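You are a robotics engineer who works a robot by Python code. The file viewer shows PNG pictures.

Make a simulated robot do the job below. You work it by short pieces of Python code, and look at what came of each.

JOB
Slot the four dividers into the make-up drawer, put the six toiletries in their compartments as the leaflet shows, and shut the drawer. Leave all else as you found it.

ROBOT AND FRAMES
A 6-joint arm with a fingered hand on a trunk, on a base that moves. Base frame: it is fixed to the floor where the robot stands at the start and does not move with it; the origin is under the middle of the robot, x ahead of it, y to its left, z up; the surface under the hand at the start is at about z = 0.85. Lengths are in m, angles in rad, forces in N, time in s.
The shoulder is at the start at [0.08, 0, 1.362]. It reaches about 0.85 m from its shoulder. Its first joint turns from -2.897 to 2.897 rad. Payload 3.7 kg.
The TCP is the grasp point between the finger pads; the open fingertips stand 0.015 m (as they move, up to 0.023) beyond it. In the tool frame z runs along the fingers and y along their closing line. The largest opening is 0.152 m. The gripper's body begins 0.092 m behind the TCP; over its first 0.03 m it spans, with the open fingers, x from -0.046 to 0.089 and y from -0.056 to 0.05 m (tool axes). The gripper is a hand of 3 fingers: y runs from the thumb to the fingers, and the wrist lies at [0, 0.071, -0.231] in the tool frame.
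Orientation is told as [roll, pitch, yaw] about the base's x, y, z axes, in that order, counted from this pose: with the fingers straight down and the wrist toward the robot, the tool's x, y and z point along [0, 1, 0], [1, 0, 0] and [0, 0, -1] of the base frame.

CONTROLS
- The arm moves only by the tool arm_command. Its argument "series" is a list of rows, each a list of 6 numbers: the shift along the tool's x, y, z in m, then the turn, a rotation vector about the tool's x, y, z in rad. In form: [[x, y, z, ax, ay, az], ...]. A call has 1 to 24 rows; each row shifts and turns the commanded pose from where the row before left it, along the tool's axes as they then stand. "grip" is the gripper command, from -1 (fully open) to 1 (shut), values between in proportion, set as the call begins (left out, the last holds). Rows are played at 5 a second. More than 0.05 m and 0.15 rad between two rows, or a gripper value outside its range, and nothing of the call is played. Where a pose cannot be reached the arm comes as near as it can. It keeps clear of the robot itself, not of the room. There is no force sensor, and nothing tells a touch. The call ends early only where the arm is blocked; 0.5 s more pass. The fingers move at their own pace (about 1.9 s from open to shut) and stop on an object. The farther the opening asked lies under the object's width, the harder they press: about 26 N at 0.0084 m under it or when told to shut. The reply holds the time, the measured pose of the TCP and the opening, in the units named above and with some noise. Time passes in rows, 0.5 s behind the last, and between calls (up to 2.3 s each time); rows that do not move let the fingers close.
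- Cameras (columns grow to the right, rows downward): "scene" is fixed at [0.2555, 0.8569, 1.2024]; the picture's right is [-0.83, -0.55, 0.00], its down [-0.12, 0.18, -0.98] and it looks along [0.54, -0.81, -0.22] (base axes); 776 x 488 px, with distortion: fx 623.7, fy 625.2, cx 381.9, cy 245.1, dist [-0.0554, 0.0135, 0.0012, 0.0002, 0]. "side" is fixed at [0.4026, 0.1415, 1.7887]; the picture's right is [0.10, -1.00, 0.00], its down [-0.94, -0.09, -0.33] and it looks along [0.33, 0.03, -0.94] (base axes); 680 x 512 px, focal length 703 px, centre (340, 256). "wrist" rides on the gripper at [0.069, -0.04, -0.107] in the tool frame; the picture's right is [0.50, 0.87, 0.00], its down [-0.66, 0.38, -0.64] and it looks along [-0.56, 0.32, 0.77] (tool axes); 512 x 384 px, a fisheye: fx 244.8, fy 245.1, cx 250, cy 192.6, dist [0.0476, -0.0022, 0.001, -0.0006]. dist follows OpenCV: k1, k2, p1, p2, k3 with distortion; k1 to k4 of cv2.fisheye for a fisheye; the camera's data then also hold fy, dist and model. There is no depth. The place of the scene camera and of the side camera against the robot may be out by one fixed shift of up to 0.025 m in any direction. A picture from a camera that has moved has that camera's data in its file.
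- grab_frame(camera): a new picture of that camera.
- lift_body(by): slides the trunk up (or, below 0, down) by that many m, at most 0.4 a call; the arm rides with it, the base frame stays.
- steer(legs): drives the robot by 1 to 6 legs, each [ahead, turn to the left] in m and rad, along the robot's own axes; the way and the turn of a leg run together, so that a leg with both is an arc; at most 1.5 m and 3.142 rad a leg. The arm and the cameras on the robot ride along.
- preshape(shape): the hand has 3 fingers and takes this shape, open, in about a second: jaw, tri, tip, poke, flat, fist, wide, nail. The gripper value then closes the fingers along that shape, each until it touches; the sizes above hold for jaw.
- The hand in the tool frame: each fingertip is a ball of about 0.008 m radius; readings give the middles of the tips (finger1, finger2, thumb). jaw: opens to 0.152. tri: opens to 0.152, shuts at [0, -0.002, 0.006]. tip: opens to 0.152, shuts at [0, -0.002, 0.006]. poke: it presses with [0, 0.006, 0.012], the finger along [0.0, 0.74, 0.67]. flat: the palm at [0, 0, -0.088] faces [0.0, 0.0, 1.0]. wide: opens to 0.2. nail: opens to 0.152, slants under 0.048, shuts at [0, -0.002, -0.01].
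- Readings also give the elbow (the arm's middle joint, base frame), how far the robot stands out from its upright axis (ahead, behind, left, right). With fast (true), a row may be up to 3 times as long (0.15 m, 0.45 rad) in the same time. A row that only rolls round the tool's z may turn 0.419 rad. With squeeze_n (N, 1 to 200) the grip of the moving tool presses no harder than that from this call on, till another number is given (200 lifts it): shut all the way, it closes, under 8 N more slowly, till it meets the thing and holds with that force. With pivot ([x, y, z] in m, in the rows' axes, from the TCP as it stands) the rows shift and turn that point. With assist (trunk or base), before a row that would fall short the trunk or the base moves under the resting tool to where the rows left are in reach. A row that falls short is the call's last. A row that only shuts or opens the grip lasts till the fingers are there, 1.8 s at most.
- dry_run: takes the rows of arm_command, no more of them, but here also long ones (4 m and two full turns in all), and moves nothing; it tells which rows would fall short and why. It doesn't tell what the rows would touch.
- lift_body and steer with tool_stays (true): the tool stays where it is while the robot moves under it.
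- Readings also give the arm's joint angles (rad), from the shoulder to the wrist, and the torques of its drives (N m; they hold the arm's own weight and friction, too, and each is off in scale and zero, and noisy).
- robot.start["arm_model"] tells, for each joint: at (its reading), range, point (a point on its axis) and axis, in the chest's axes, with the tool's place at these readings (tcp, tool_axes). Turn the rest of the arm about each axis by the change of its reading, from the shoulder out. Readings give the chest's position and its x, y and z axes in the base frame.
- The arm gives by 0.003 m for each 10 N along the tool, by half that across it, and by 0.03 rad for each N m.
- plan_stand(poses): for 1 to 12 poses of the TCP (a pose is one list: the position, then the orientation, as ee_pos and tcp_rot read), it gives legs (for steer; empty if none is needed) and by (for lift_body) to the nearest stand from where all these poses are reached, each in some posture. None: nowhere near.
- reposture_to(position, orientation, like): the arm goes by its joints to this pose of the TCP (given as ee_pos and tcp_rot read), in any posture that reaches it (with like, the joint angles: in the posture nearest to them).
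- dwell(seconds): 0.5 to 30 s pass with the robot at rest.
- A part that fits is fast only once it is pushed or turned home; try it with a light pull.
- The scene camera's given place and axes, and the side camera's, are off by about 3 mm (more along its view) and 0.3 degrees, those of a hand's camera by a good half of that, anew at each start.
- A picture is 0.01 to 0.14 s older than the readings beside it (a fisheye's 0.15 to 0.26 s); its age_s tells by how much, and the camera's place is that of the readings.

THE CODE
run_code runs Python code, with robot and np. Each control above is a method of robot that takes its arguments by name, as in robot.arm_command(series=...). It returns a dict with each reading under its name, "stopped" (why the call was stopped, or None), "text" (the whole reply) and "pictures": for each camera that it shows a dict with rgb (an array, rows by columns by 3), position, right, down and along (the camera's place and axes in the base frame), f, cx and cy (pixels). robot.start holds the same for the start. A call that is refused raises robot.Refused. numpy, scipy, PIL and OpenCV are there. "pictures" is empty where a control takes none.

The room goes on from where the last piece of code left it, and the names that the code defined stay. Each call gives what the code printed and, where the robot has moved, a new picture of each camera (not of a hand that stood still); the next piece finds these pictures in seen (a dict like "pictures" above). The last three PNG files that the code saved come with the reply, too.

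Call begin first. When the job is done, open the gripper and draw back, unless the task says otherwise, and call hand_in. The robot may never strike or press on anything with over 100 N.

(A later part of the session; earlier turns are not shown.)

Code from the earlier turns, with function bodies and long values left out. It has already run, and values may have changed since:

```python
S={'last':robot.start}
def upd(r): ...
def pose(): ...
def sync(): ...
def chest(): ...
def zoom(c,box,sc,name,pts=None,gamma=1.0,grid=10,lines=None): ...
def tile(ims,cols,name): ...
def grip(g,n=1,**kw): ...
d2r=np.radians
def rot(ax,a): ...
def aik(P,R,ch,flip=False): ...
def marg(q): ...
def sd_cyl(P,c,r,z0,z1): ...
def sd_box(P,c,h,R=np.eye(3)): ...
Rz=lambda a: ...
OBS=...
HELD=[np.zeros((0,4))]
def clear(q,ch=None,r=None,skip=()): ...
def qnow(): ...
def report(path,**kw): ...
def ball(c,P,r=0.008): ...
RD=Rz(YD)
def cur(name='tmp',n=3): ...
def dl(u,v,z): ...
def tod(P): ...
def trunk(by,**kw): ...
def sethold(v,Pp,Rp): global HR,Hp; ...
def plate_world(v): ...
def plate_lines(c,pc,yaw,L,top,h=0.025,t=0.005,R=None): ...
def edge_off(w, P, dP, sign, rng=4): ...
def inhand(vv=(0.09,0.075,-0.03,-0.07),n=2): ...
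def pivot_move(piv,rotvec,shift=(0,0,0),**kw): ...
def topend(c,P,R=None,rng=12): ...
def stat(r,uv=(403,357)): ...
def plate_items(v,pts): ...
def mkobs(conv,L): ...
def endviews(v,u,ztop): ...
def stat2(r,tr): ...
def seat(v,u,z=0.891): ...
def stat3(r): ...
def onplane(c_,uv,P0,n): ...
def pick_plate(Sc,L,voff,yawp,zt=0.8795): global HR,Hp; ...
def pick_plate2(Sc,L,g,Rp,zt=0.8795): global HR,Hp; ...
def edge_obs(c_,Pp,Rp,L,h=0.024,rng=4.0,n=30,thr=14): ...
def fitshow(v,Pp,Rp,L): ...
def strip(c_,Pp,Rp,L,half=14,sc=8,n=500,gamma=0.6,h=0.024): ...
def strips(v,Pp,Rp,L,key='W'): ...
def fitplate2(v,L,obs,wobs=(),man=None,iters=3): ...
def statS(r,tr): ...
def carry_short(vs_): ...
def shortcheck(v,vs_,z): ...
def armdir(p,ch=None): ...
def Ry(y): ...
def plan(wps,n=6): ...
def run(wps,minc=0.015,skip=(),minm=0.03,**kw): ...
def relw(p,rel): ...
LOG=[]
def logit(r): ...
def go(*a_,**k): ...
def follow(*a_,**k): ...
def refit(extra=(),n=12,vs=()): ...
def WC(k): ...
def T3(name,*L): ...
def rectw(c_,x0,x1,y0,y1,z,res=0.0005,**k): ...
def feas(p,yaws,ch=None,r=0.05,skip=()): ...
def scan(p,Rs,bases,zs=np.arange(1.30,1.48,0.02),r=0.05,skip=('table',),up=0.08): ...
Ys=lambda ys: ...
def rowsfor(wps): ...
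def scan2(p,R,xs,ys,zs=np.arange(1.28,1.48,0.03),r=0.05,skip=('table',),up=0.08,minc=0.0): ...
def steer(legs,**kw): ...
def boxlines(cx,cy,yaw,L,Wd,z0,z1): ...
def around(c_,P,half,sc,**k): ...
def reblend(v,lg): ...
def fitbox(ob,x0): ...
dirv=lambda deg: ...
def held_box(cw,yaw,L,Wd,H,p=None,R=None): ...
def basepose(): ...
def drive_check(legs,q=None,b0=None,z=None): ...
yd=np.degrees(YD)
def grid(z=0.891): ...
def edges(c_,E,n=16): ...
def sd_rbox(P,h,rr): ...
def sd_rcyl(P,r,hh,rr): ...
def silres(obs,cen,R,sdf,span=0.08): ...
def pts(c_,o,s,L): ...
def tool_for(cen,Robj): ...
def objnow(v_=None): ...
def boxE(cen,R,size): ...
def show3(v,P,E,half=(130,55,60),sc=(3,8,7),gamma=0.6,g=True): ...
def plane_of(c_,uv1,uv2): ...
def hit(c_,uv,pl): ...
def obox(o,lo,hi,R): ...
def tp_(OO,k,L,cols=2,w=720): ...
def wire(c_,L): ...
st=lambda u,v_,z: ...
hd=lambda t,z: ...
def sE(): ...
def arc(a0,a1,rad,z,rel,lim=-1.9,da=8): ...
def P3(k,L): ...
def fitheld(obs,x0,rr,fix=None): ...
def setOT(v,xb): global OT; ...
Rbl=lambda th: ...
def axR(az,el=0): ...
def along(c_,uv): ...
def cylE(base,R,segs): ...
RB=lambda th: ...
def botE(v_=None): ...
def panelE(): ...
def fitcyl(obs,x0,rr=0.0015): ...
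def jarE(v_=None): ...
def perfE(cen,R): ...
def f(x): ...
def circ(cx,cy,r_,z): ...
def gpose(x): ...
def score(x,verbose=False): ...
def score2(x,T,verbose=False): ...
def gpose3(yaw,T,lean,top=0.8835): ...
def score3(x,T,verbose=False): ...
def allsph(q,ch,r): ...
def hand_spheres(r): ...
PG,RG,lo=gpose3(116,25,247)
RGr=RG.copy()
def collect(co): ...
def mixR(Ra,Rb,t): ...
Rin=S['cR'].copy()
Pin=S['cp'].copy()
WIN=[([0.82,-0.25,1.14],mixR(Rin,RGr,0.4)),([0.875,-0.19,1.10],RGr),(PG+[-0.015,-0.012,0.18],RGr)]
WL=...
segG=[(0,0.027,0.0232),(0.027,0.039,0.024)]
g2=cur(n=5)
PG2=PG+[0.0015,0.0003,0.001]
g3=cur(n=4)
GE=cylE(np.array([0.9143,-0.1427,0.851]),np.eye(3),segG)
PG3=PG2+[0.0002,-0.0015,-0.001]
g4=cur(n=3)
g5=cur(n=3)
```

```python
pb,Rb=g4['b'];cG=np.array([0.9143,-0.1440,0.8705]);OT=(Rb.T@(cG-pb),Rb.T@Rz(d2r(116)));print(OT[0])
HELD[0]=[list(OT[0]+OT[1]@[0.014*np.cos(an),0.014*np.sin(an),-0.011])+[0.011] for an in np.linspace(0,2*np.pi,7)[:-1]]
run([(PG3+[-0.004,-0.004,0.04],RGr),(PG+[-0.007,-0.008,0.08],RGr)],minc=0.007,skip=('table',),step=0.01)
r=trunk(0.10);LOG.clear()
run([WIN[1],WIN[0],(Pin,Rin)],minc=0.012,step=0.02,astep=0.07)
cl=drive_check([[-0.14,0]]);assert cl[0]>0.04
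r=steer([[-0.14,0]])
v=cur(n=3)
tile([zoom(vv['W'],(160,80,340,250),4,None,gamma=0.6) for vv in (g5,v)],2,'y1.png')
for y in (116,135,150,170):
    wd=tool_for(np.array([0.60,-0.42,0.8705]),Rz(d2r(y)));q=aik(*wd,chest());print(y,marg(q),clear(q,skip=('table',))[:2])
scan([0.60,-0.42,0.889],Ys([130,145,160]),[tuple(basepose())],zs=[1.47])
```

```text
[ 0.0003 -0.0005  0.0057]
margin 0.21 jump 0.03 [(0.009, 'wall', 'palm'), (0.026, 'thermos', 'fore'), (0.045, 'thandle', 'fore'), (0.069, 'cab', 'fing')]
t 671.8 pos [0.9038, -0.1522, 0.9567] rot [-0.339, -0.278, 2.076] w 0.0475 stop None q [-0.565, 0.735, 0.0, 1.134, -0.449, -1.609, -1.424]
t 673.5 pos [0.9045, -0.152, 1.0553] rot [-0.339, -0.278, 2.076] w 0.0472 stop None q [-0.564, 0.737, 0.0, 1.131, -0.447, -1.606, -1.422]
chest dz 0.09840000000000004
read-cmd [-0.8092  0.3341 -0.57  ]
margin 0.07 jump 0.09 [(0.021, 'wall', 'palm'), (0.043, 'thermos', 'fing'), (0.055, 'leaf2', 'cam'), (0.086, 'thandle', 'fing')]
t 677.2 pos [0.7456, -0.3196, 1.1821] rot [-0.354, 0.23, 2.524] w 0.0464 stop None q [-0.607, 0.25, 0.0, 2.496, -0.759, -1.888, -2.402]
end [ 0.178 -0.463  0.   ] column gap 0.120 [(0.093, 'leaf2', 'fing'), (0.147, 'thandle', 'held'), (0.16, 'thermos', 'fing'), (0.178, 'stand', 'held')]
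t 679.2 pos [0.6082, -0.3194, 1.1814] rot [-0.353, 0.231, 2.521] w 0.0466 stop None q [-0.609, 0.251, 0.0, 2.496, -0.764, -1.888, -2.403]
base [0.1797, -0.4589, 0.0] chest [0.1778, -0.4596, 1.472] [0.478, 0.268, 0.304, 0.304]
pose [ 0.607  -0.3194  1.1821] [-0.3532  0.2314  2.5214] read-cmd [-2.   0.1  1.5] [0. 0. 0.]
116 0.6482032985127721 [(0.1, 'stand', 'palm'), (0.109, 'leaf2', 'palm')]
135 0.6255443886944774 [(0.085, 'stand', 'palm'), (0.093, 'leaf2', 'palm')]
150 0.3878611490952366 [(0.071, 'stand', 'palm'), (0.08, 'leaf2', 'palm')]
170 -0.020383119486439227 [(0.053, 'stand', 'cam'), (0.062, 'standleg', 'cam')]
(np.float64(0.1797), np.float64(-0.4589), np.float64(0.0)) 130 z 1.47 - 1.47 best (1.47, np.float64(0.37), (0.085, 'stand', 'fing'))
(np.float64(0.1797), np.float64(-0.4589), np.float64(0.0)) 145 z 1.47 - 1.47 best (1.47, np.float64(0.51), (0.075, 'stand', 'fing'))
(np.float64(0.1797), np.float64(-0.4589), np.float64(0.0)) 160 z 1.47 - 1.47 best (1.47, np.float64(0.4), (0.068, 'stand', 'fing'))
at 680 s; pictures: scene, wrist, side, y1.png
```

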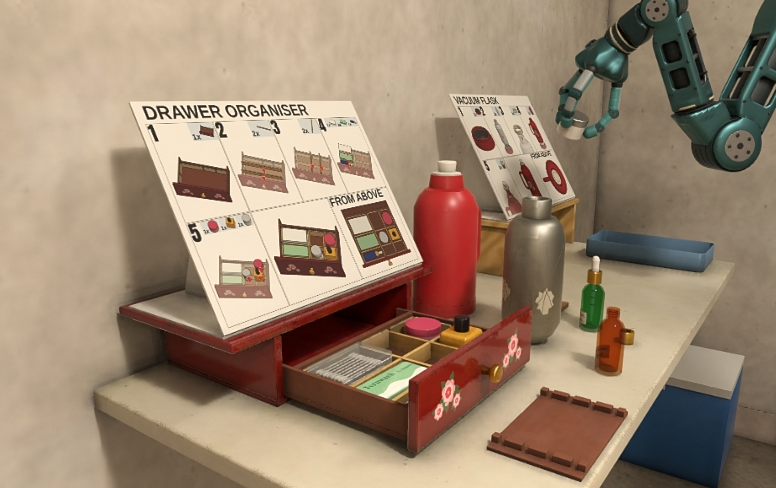

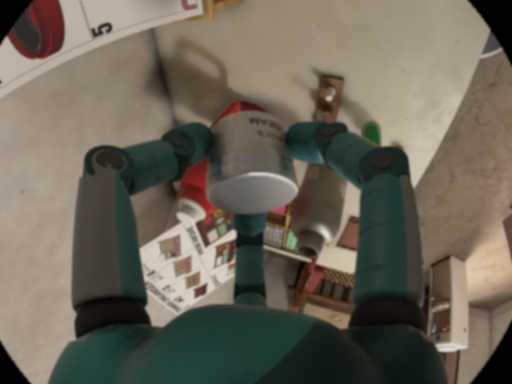

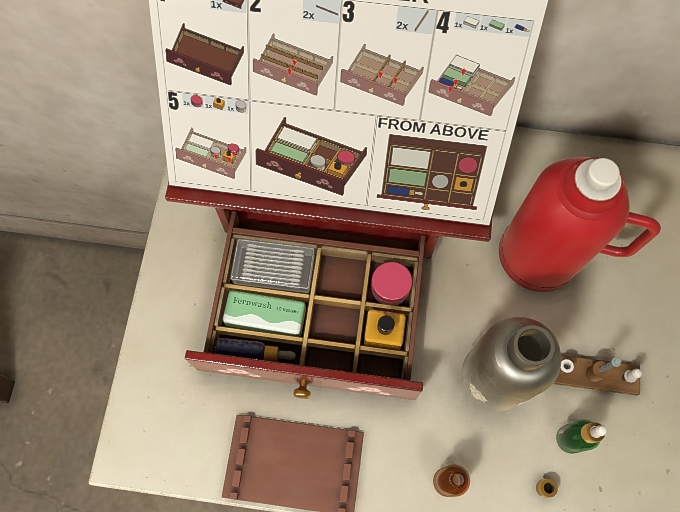

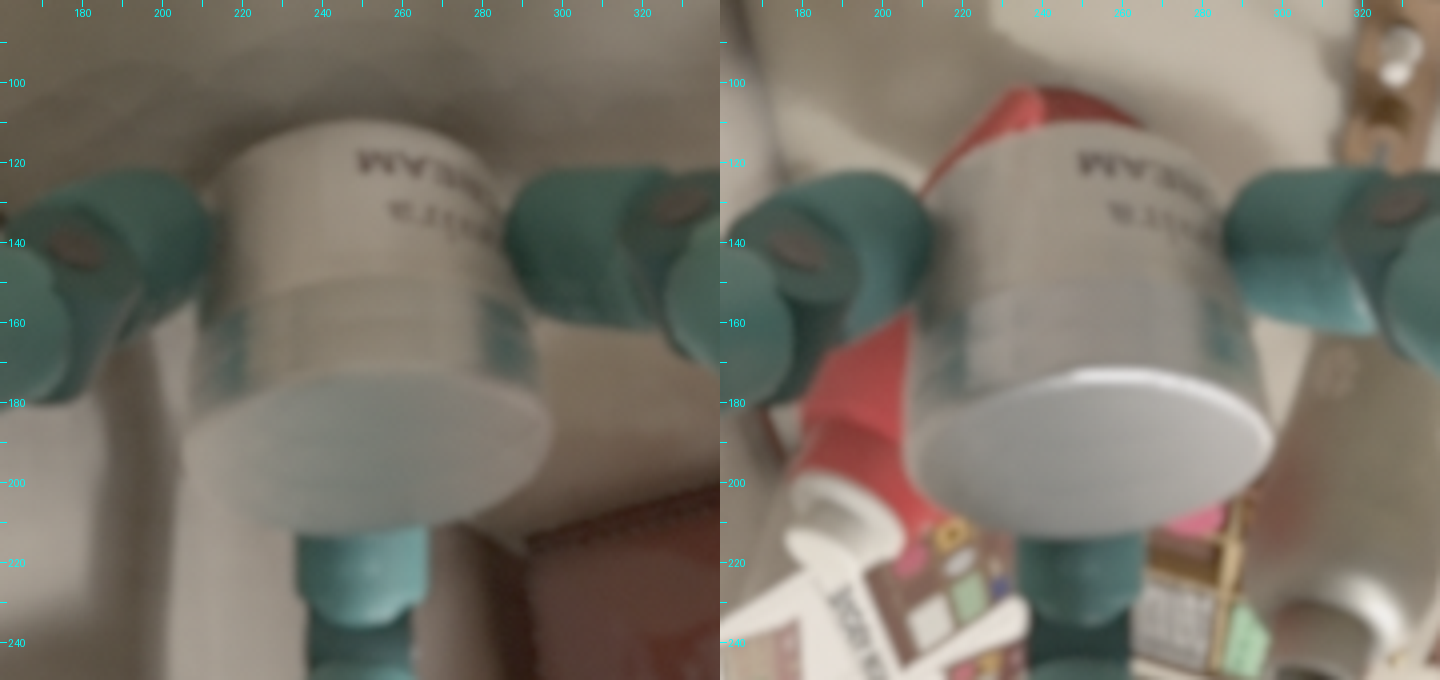

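```python
RJ2=Rz(d2r(116));c2=np.array([0.60,-0.42,0.8705])
run([(np.array([0.60,-0.38,1.08]),mixR(S['cR'],tool_for(c2,RJ2)[1],0.6)),tool_for(c2+[0,0,0.10],RJ2)],minc=0.03,step=0.03,astep=0.09)
run([tool_for(c2+[0,0,0.04],RJ2)],minc=0.02,step=0.02)
run([tool_for(c2+[0,0,0.015],RJ2)],minc=0.02,skip=('table',),step=0.01)
refit()
run([tool_for(c2+[0,0,0.0003],RJ2)],minc=0.02,skip=('table',),step=0.004)
va=cur(n=2)
grip(0.32);grip(0.14)
vb=cur(n=3)
HELD[0]=[]
GE=cylE(c2-[0,0,0.0195],np.eye(3),segG)
tile([zoom(vv['W'],(160,80,340,250),4,None,gamma=0.6,lines=edges(vv['W'],GE,2)) for vv in (va,vb)],2,'y1.png')
```

```text
margin 0.09 jump 0.06 [(0.098, 'table', 'held'), (0.105, 'stand', 'fing'), (0.113, 'leaf2', 'fing'), (0.116, 'standleg', 'fing')]
t 682.1 pos [0.5983, -0.4211, 0.9773] rot [-0.344, -0.28, 2.074] w 0.0471 stop None q [-0.023, -0.054, 0.0, 2.058, -0.255, -1.555, -1.939]
margin 0.49 jump 0.04 [(0.038, 'table', 'held'), (0.103, 'stand', 'fing'), (0.112, 'leaf2', 'fing'), (0.113, 'standleg', 'fing')]
t 683.2 pos [0.5975, -0.4216, 0.9169] rot [-0.344, -0.28, 2.072] w 0.0467 stop None q [-0.026, -0.087, 0.0, 1.859, -0.264, -1.332, -1.874]
margin 0.68 jump 0.02 [(0.102, 'stand', 'palm'), (0.11, 'leaf2', 'palm'), (0.113, 'standleg', 'fing'), (0.136, 'board', 'fing')]
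t 684.3 pos [0.5993, -0.422, 0.8923] rot [-0.344, -0.28, 2.072] w 0.0471 stop None q [-0.028, -0.087, 0.0, 1.766, -0.272, -1.241, -1.847]
frame corr [-0.5  0.2  1.3  1.8 -4.  -3.8] n 3 rms 0.37
margin 0.65 jump 0.01 [(0.1, 'stand', 'palm'), (0.109, 'leaf2', 'palm'), (0.111, 'standleg', 'palm'), (0.136, 'board', 'fing')]
t 685.8 pos [0.5983, -0.423, 0.8768] rot [-0.331, -0.277, 2.08] w 0.0471 stop None q [-0.024, -0.079, 0.0, 1.696, -0.278, -1.189, -1.845]
pose [ 0.5986 -0.422   0.8763] [-0.3358 -0.2793  2.0771] read-cmd [-0.8 -1.3  0.8] [-6.7  5.5  7.2]
w 0.05 [[0.0283, 0.0166, 0.0071], [-0.0277, 0.0163, 0.0043], [-0.001, -0.0332, 0.0061]] None
w 0.0662 [[0.0358, 0.0216, 0.0063], [-0.0347, 0.0196, 0.0057], [0.0, -0.0394, 0.0058]] None
pose [ 0.5985 -0.4224  0.8766] [-0.3364 -0.2781  2.0775] read-cmd [-0.7 -1.8  1.3] [-6.7  5.5  7.2]
at 689 s; pictures: scene, wrist, side, y1.png
```

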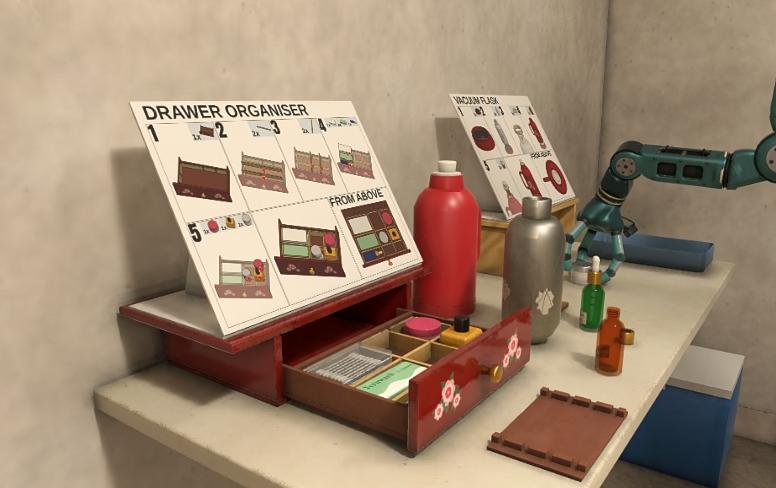

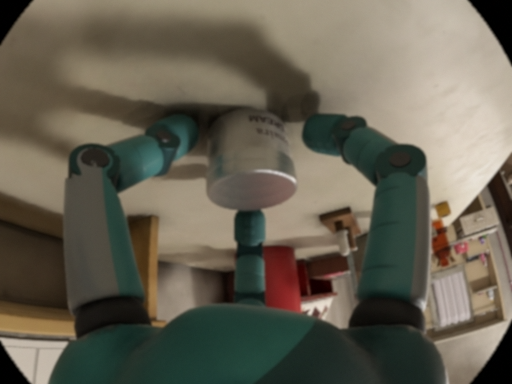

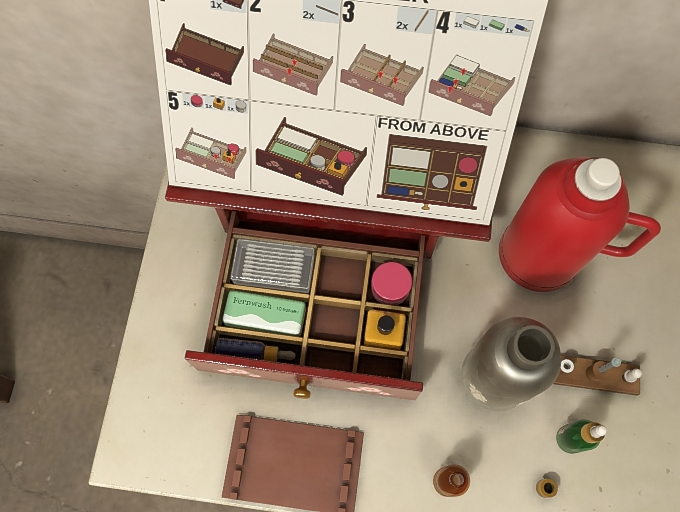

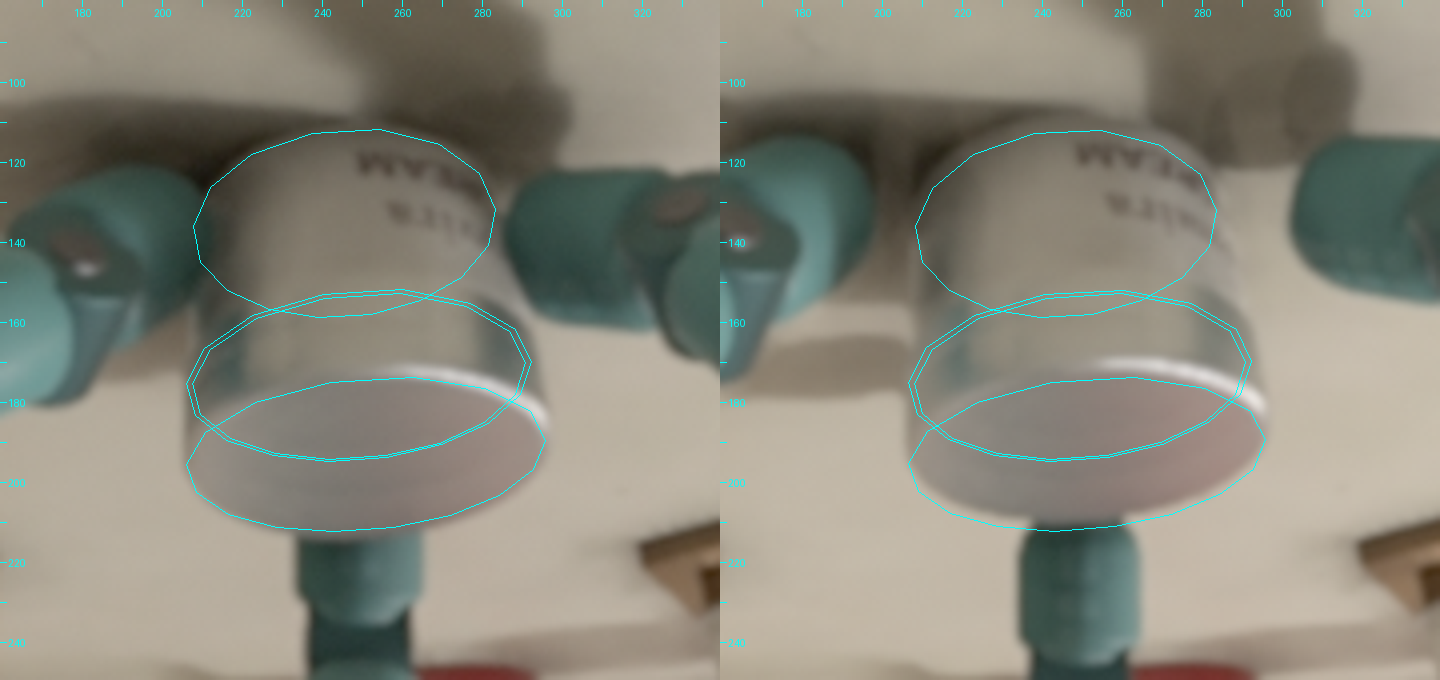

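```python
run([(S['cp']+[0,0,0.055],S['cR'])],minc=0.02,skip=('table',),step=0.012)
run([([0.60,-0.42,0.935],yd+150)],minc=0.02,step=0.02)
run([([0.60,-0.42,0.92],yd+150)],minc=0.02,step=0.02)
refit(n=3)
v=cur(n=4)
im,o=around(v['W'],[0.6,-0.42,0.875],60,7,gamma=0.7,lines=edges(v['W'],GE,2));im.save('y1.png');print(o)
```

```text
margin 0.62 jump 0.04 [(0.101, 'stand', 'palm'), (0.109, 'leaf2', 'palm'), (0.111, 'standleg', 'fing'), (0.131, 'board', 'fing')]
t 690.0 pos [0.5972, -0.4226, 0.9308] rot [-0.331, -0.28, 2.08] w 0.0651 stop None q [-0.026, -0.077, 0.0, 1.908, -0.264, -1.393, -1.902]
margin 0.62 jump 0.07 [(0.059, 'table', 'fing'), (0.072, 'stand', 'fing'), (0.08, 'leaf2', 'fing'), (0.083, 'standleg', 'fing')]
t 691.7 pos [0.5991, -0.4212, 0.9337] rot [0.003, 0.004, 2.578] w 0.0651 stop None q [-0.269, -0.012, 0.0, 1.854, -0.513, -1.356, -2.325]
margin 0.66 jump 0.01 [(0.055, 'table', 'fing'), (0.072, 'stand', 'fing'), (0.08, 'leaf2', 'fing'), (0.081, 'standleg', 'fing')]
t 692.3 pos [0.5982, -0.4207, 0.9202] rot [0.004, 0.0, 2.577] w 0.0651 stop None q [-0.265, -0.016, 0.0, 1.803, -0.515, -1.311, -2.3]
frame corr [-1.6 -1.  -0.5 -4.   2.3  2.7] n 3 rms 0.71
pose [ 0.598  -0.4204  0.9198] [ 0.0038 -0.0004  2.578 ] read-cmd [-0.6  0.4  0.8] [ 2.4 -1.2 -1.9]
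(187, 76)
at 693 s; pictures: scene, wrist, side, y1.png
```

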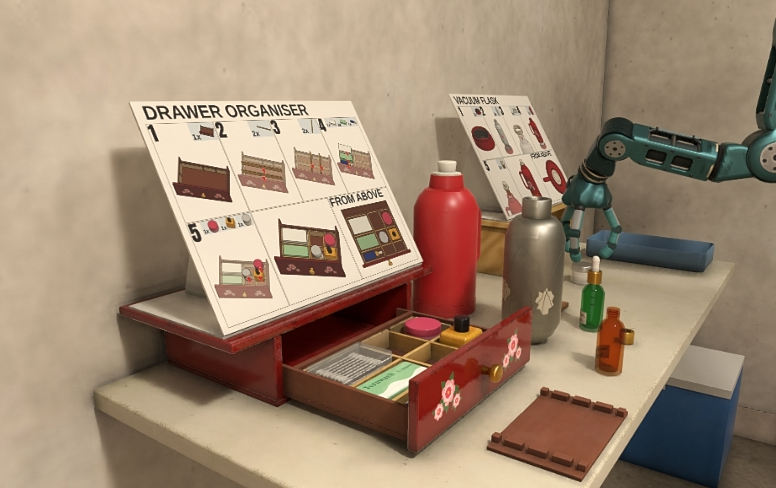

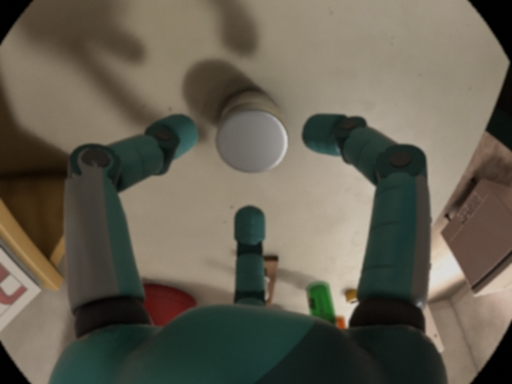

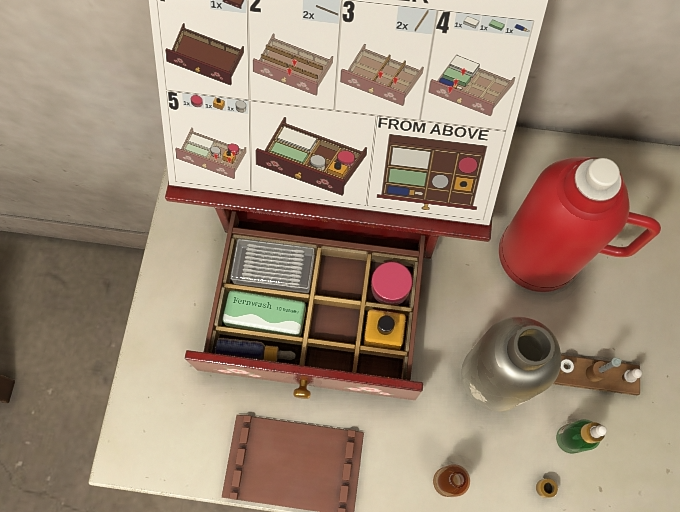

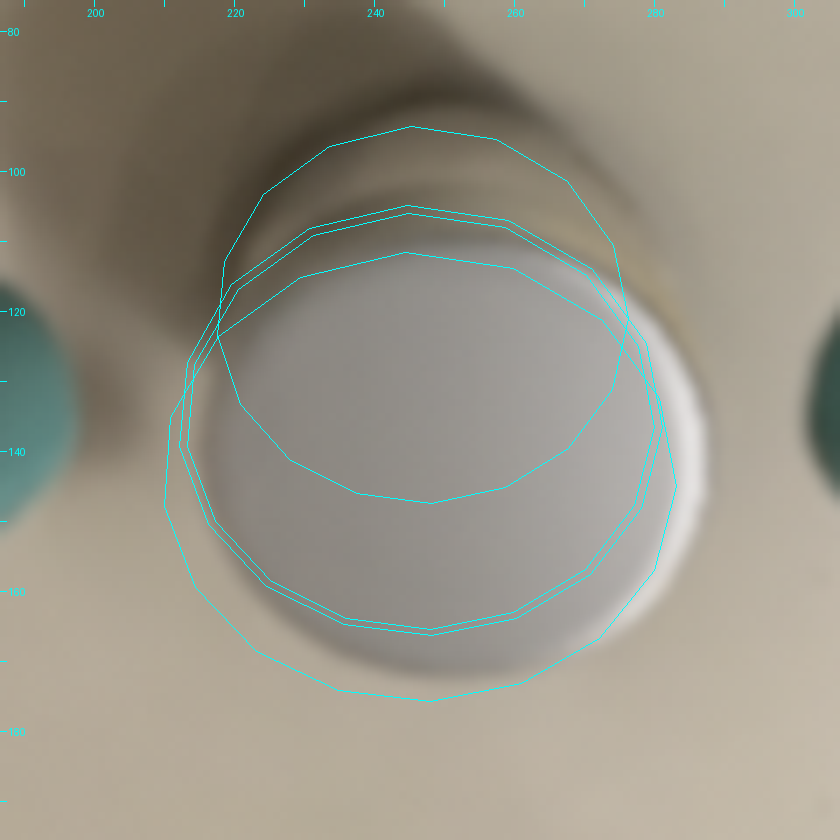

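```python
obs=pts(v['W'],o,7,[(200,460),(225,565),(310,648),(450,683),(590,650),(680,560),(712,450),(690,320),(450,100),(225,290)])
obs+=pts(vb['W'],(160,80),4,[(905-720,440),(960-720,500),(1080-720,523),(1200-720,490),(1268-720,410),(1085-720,112),(912-720,300),(1245-720,260)])
G2=fitcyl(obs,[0.597,-0.421,0.024,0.039])
PGr=np.array([G2[0],G2[1],0.85+min(G2[3],0.040)-0.0055+0.006]);print(PGr)
run([(PGr+[0,0,0.02],yd+150),(PGr,yd+150)],minc=0.02,skip=('table',),step=0.007)
grip(0.30);grip(0.47,n=2,squeeze_n=12)
v0=cur(n=3);print(v0['T'])
run([(PGr+[0,0,0.02],yd+150)],minc=0.02,skip=('table',),step=0.007)
upd(robot.dwell(seconds=2))
v=cur(n=3);print(v['r']['fingertips'],v['r']['gripper_width'])
E=cylE(np.r_[G2[:2],0.85],np.eye(3),segG);E1=cylE(np.r_[G2[:2],0.87],np.eye(3),segG)
tile([zoom(vv['W'],(150,60,360,270),3.4,None,gamma=0.7,lines=edges(vv['W'],E_,2)+[ball(vv['W'],t) for t in vv['T']]) for vv,E_ in((v0,E),(v,E1))],2,'y1.png')
```

```text
[ 0.5971 -0.422   0.0242  0.0401] [-1.  -0.2  0.2  0.2  0.5  0.2  0.3  1.  -0.1  0.1  1.  -0.3  0.4 -1.  -1.4 -0.9  0.1 -0.6]
[ 0.5971 -0.422   0.8905]
margin 0.65 jump 0.01 [(0.074, 'stand', 'fing'), (0.083, 'leaf2', 'fing'), (0.083, 'standleg', 'fing'), (0.103, 'board', 'fing')]
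t 694.2 pos [0.5973, -0.4222, 0.8901] rot [0.004, 0.0, 2.577] w 0.0651 stop None q [-0.26, -0.024, 0.0, 1.7, -0.531, -1.213, -2.246]
w 0.0519 [[0.0287, 0.0175, 0.0063], [-0.0287, 0.0156, 0.0059], [0.0001, -0.0341, 0.006]] None
w 0.0445 [[0.0246, 0.0144, 0.0063], [-0.025, 0.014, 0.005], [-0.0004, -0.0284, 0.0055]] None
pose [ 0.5972 -0.4222  0.8902] [0.0008 0.0002 2.5762] read-cmd [ 0.1 -0.1 -0.5] [-1.7  1.1  0.8]
[[ 0.5718 -0.4352  0.8839]
 [ 0.5987 -0.3936  0.8852]
 [ 0.6214 -0.4371  0.8847]]
margin 0.66 jump 0.01 [(0.079, 'stand', 'fing'), (0.088, 'standleg', 'fing'), (0.089, 'leaf2', 'fing'), (0.107, 'board', 'fing')]
t 697.6 pos [0.599, -0.4218, 0.9106] rot [0.002, 0.0, 2.577] w 0.0446 stop None q [-0.262, -0.024, 0.0, 1.778, -0.518, -1.279, -2.285]
pose [ 0.5977 -0.422   0.9106] [ 0.0011 -0.0002  2.5764] read-cmd [ 1.8  0.1 -0.2] [-1.7  1.1  0.8]
[[0.0246, 0.0155, 0.0046], [-0.025, 0.014, 0.005], [-0.0004, -0.0284, 0.0055]] 0.0446
at 700 s; pictures: scene, wrist, side, y1.png
```

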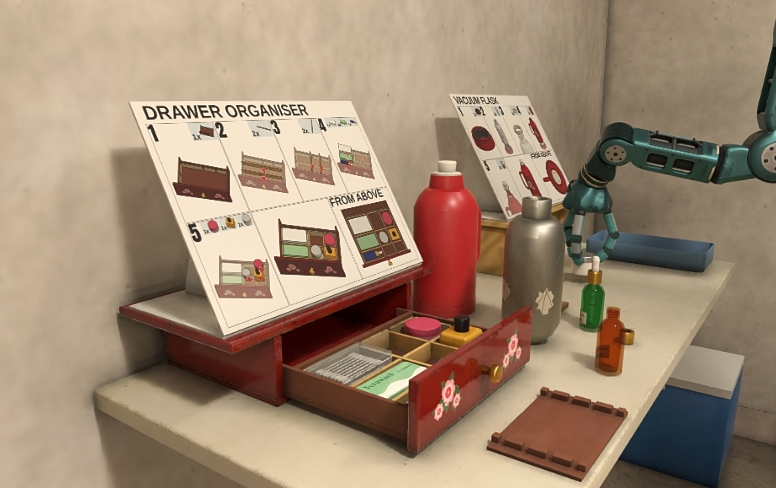

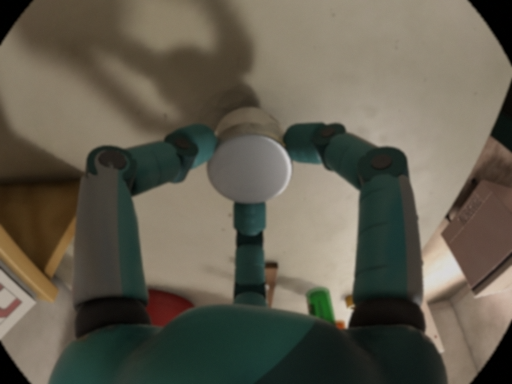

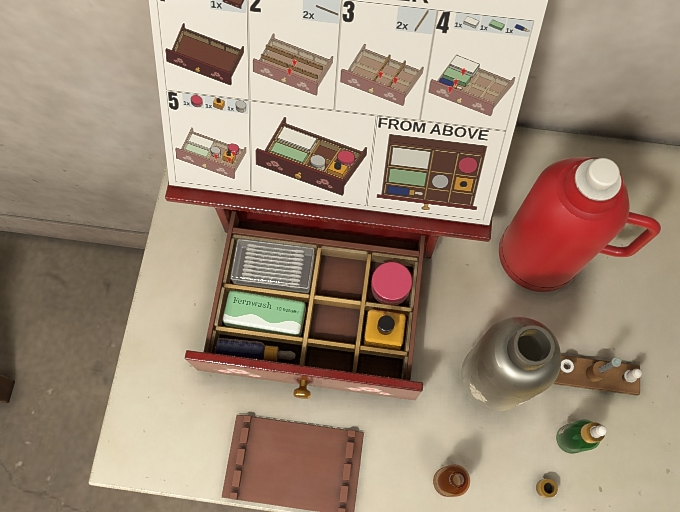

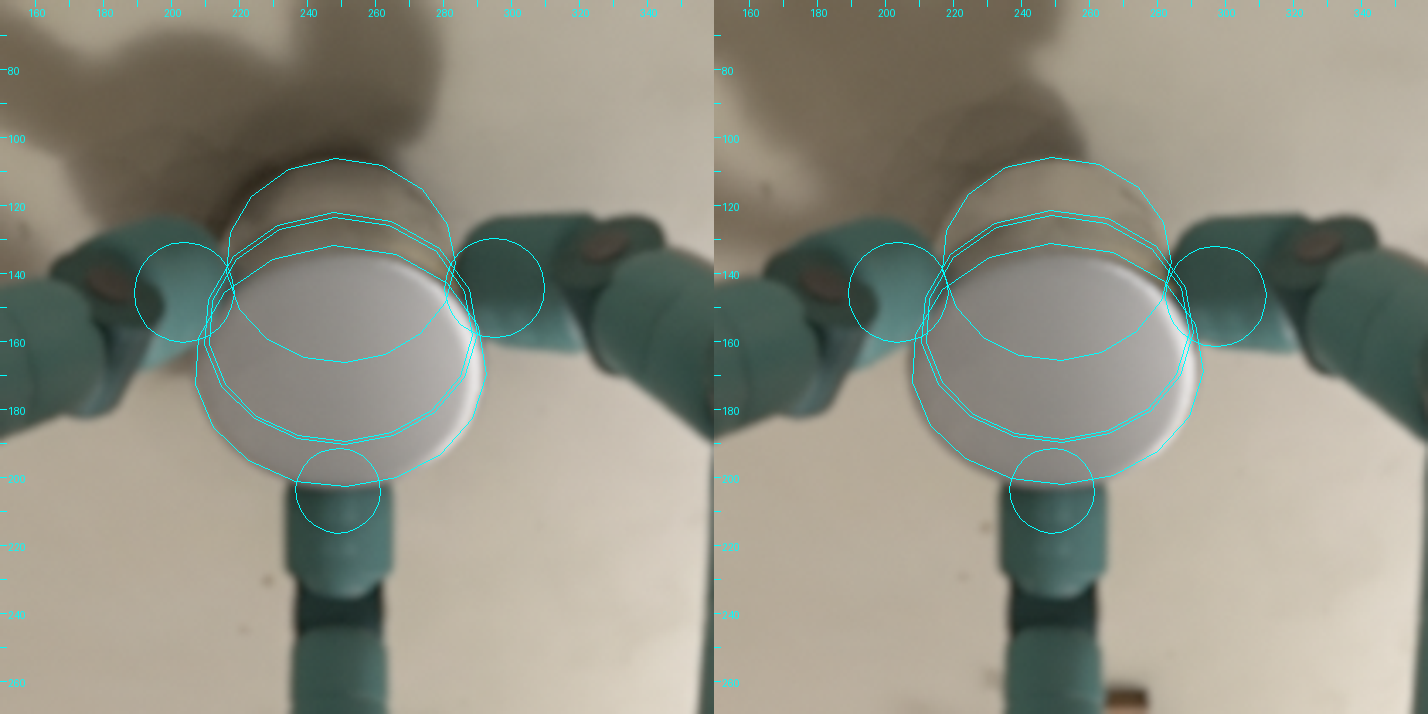

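```python
pb,Rb=v0['b'];cG=np.r_[G2[:2],0.87];OT=(Rb.T@(cG-pb),Rb.T@Rz(d2r(yd+150)));print(OT[0])
HELD[0]=[list(OT[0]+OT[1]@[0.014*np.cos(an),0.014*np.sin(an),-0.011])+[0.011] for an in np.linspace(0,2*np.pi,7)[:-1]]
A=arc(-5,-50,0.375,1.185,140)
run([([0.60,-0.43,1.06],145)]+[(x[0],x[1]) for x in A],minc=0.03,skip=('table',),step=0.03,astep=0.09)
legs=[[0,d2r(90)-basepose()[2]],[0.42,0]]
cl=drive_check(legs);assert cl[0]>0.04 and cl[1]>0.04
r=steer(legs)
OBS['perf']=lambda P:np.minimum(sd_box(P,dl(-0.0294,-0.0952,0.886),[0.0215,0.025,0.019],RD),sd_cyl(P,dl(-0.0294,-0.0952,0)[:2],0.011,0.87,0.926))
RC=Rz(d2r(yd+150))
wps=[([0.57,0.2,1.10],rot(np.cross(dirv(30),[0,0,1.]),d2r(6))@Ry(160)),tool_for(dl(-0.0293,-0.0275,0.98),RC),tool_for(dl(-0.0293,-0.0275,0.93),RC)]
report(plan(wps));report(plan(wps+[tool_for(dl(-0.0293,-0.0275,0.888),RC)]),skip=('table',))
```

```text
[-0.0001  0.0002  0.0202]
margin 0.06 jump 0.09 [(0.078, 'stand', 'fing'), (0.086, 'leaf2', 'fing'), (0.089, 'standleg', 'fing'), (0.117, 'board', 'fing')]
t 705.1 pos [0.4993, -0.7481, 1.1849] rot [-0.211, 0.251, 1.547] w 0.0443 stop None q [0.696, 0.29, 0.0, 2.494, -0.593, -1.887, -2.651]
end [ 0.18  -0.039 90.   ] column gap 0.066 [(0.075, 'flask', 'held'), (0.163, 'green', 'held'), (0.174, 'leaf2', 'held'), (0.174, 'thandle', 'held')]
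t 712.2 pos [0.4628, 0.2825, 1.1855] rot [-0.21, 0.251, 3.126] w 0.0445 stop None q [0.696, 0.29, 0.0, 2.496, -0.593, -1.888, -2.653]
base [0.1763, -0.0391, 1.58] chest [0.1755, -0.0404, 1.4706] [0.379, 0.268, 0.304, 0.35]
margin 0.13 jump 0.10 [(0.021, 'perf', 'held'), (0.031, 'front', 'fing'), (0.058, 'table', 'held'), (0.06, 'flask', 'cam')]
margin 0.13 jump 0.10 [(0.014, 'front', 'fing'), (0.017, 'perf', 'fing'), (0.056, 'knob', 'fing'), (0.06, 'flask', 'cam')]
at 712 s; pictures: scene, wrist, side
```

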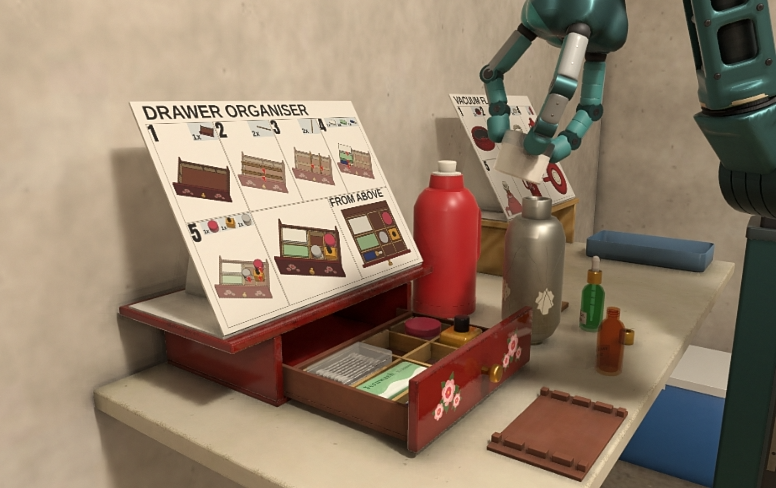

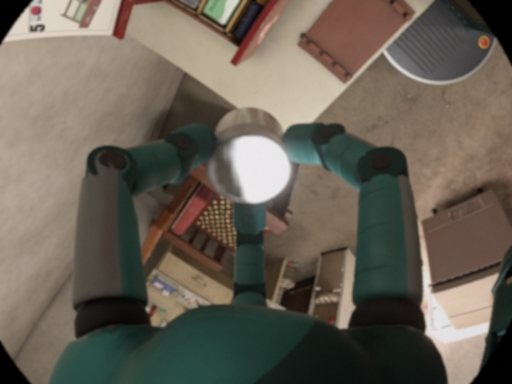

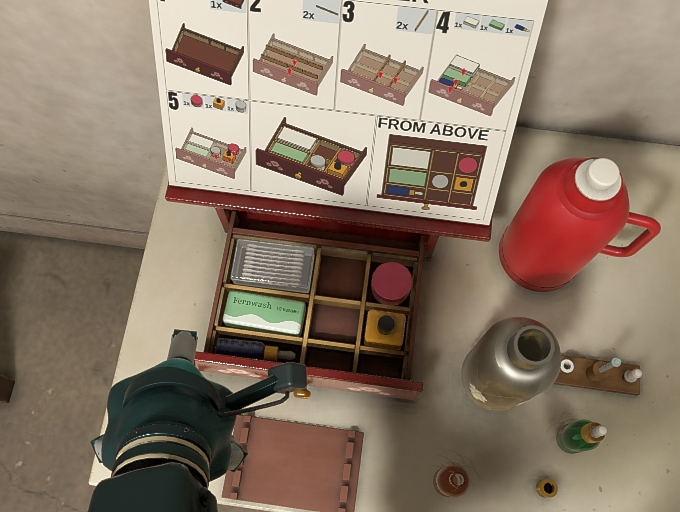

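```python
LOG.clear()
run(wps[:2],minc=0.02,step=0.025,astep=0.09);run(wps[2:],minc=0.015,step=0.012)
refit()
v=cur(n=5)
def gE(v_=None):
    cen,R=objnow(v_);return cylE(cen-0.02*R[:,2],R,[(0,0.028,0.0232),(0.028,0.04,0.024)])
P_=objnow(v)[0]
for k,(key,h_,s2_) in enumerate((('W',100,4.5),('SC',45,10))):
    im,o=around(v[key],P_,h_,s2_,gamma=0.7,lines=edges(v[key],grid())+edges(v[key],gE(v),2));im.save('y%d.png'%(k+1))
print([tod(t).round(4) for t in v['T']],tod(objnow(v)[0]),objnow(v)[1][:,2])
```

```text
margin 0.13 jump 0.10 [(0.049, 'perf', 'held'), (0.056, 'front', 'held'), (0.069, 'flask', 'cam'), (0.084, 'knob', 'held')]
t 715.2 pos [0.6206, 0.1671, 0.9992] rot [0.0, -0.005, 2.577] w 0.0449 stop None q [1.176, 0.398, 0.0, 1.539, -0.557, -1.508, -2.264]
margin 0.49 jump 0.03 [(0.021, 'perf', 'held'), (0.031, 'front', 'fing'), (0.058, 'table', 'held'), (0.06, 'flask', 'cam')]
t 716.7 pos [0.62, 0.1676, 0.9485] rot [0.0, -0.005, 2.577] w 0.0451 stop None q [1.175, 0.375, 0.0, 1.382, -0.571, -1.358, -2.166]
frame corr [-2.5  0.5 -1.3  3.5  4.   0.8] n 2 rms 0.18
pose [0.6201 0.1678 0.9488] [-0.0004 -0.005   2.5776] read-cmd [-0.3  0.2 -0.1] [ 1.1 -2.   2. ]
[array([-0.0567, -0.0418,  0.9442]), array([-0.0309,  0.0021,  0.9435]), array([-0.0069, -0.0414,  0.9441])] [-0.032  -0.0266  0.9287] [ 0.0037 -0.0037  1.    ]
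at 717 s; pictures: scene, wrist, side, y1.png, y2.png
```

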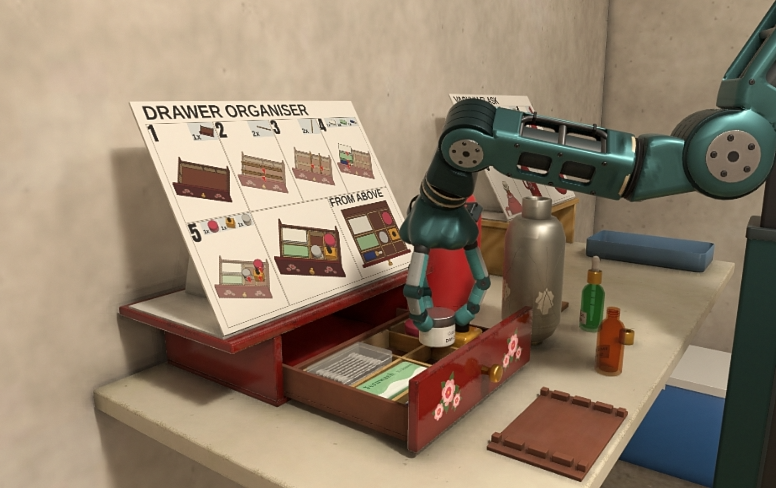

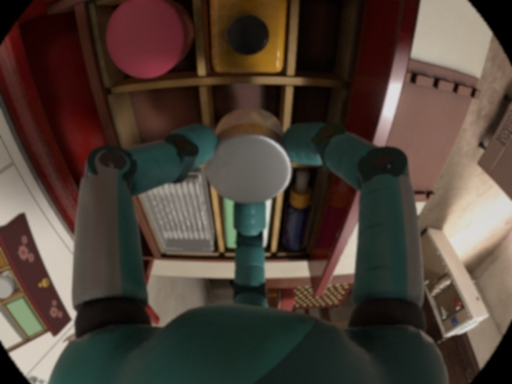

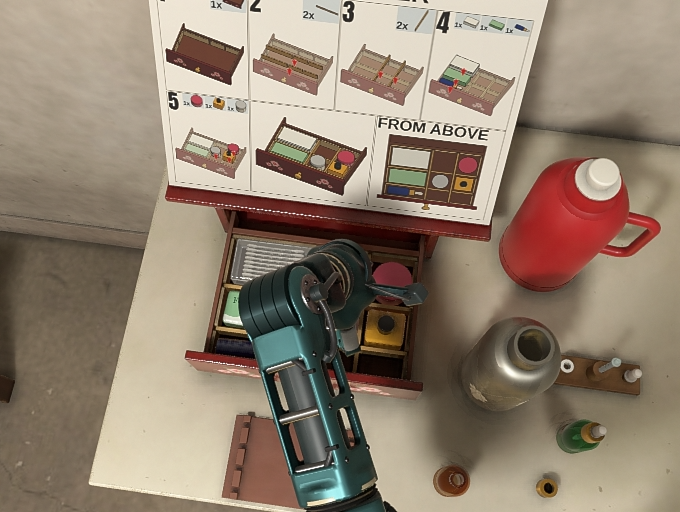

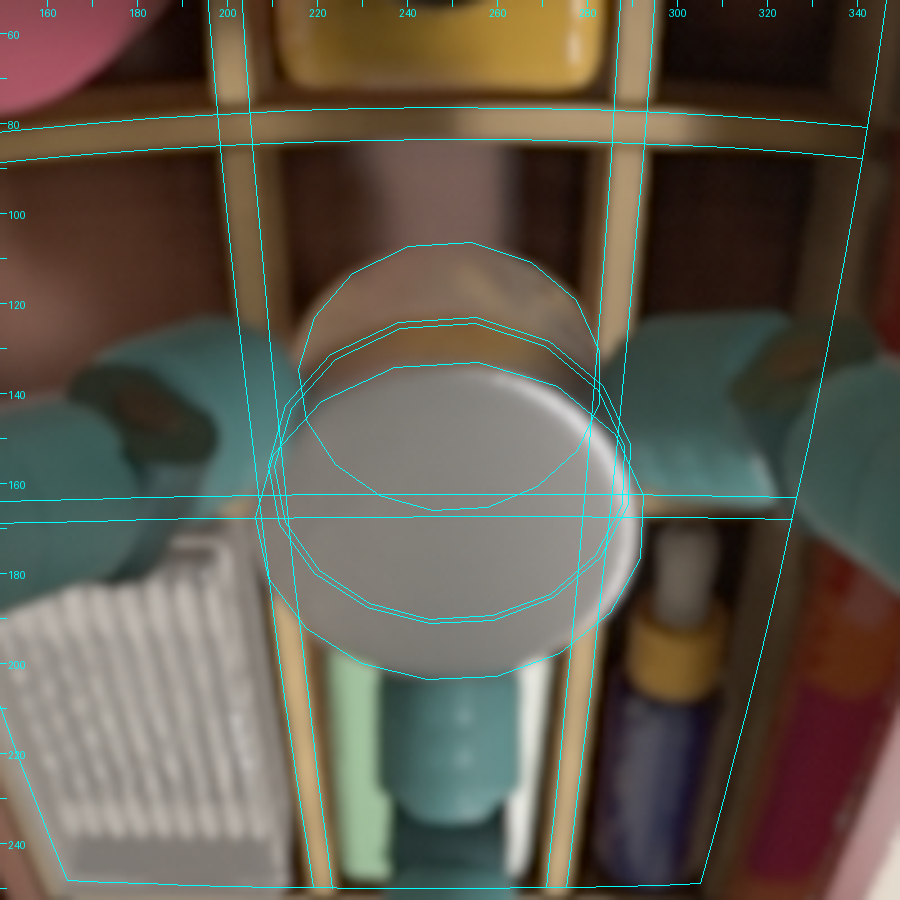

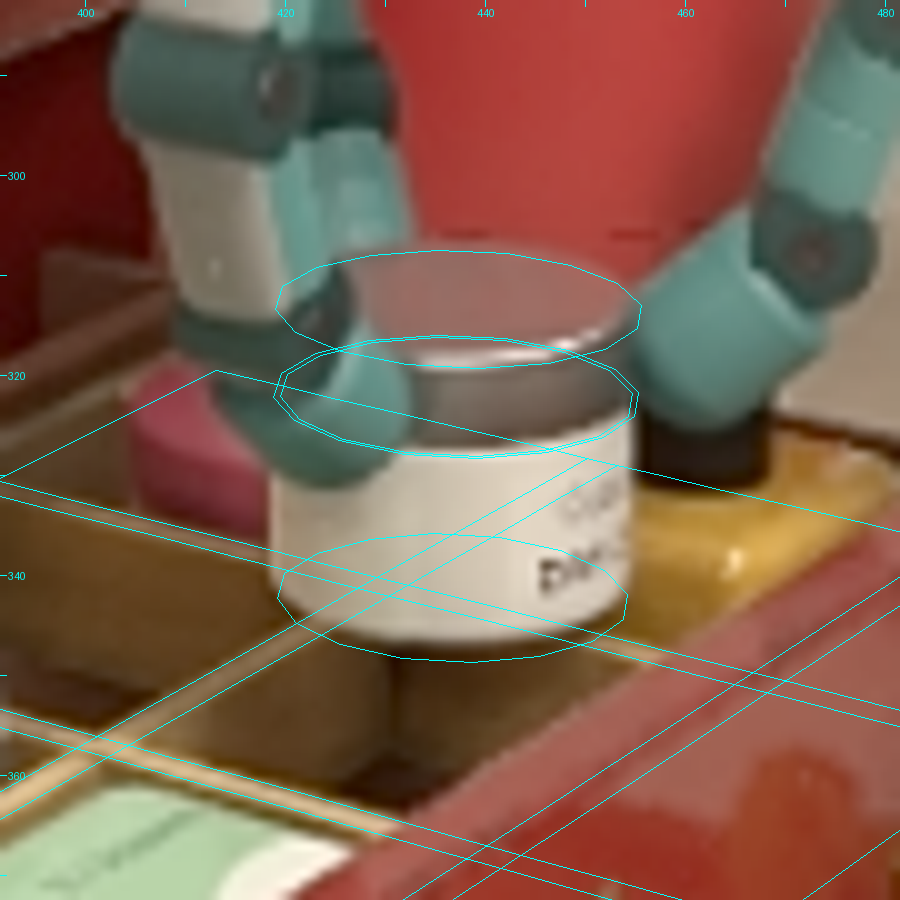

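```python
sync()
print(S['cp'], tod(S['cp']))
print(pose())
```

```text
[0.6199 0.1676 0.9488] [-0.032  -0.0271  0.9488]
(array([0.6199, 0.1676, 0.9488]), array([[-0.5334, -0.8459, -0.0023],
       [-0.8459,  0.5334,  0.0038],
       [-0.002 ,  0.004 , -1.    ]]))
at 717 s; pictures: none, as the robot has not moved
```

```python
run([tool_for(dl(-0.0295,-0.0275,0.912),RC)],minc=0.008,skip=('table',),step=0.005)
v=cur()
cen,Ro=objnow(v);print(tod(cen), tod(v['T'][0]),tod(v['T'][1]),tod(v['T'][2]))
show3(v,cen,cylE(cen,Ro,0.024,0.04) if False else [],g=True)
```

```text
margin 0.46 jump 0.01 [(0.018, 'perf', 'held'), (0.024, 'front', 'fing'), (0.06, 'flask', 'cam'), (0.062, 'knob', 'held')]
t 718.5 pos [0.624, 0.1664, 0.9329] rot [0.007, 0.004, 2.576] w 0.0452 stop None q [1.175, 0.38, 0.0, 1.311, -0.586, -1.3, -2.129]
pose [0.623  0.1666 0.9325] [0.0034 0.0021 2.577 ] read-cmd [ 1.3 -0.6  0.5] [-7.3  0.1  1.7]
[-0.029  -0.0278  0.9123] [-0.0538 -0.0429  0.9278] [-0.0279  0.001   0.927 ] [-0.004  -0.0425  0.9279]
at 719 s; pictures: scene, wrist, side, z1.png, z2.png, z3.png
```

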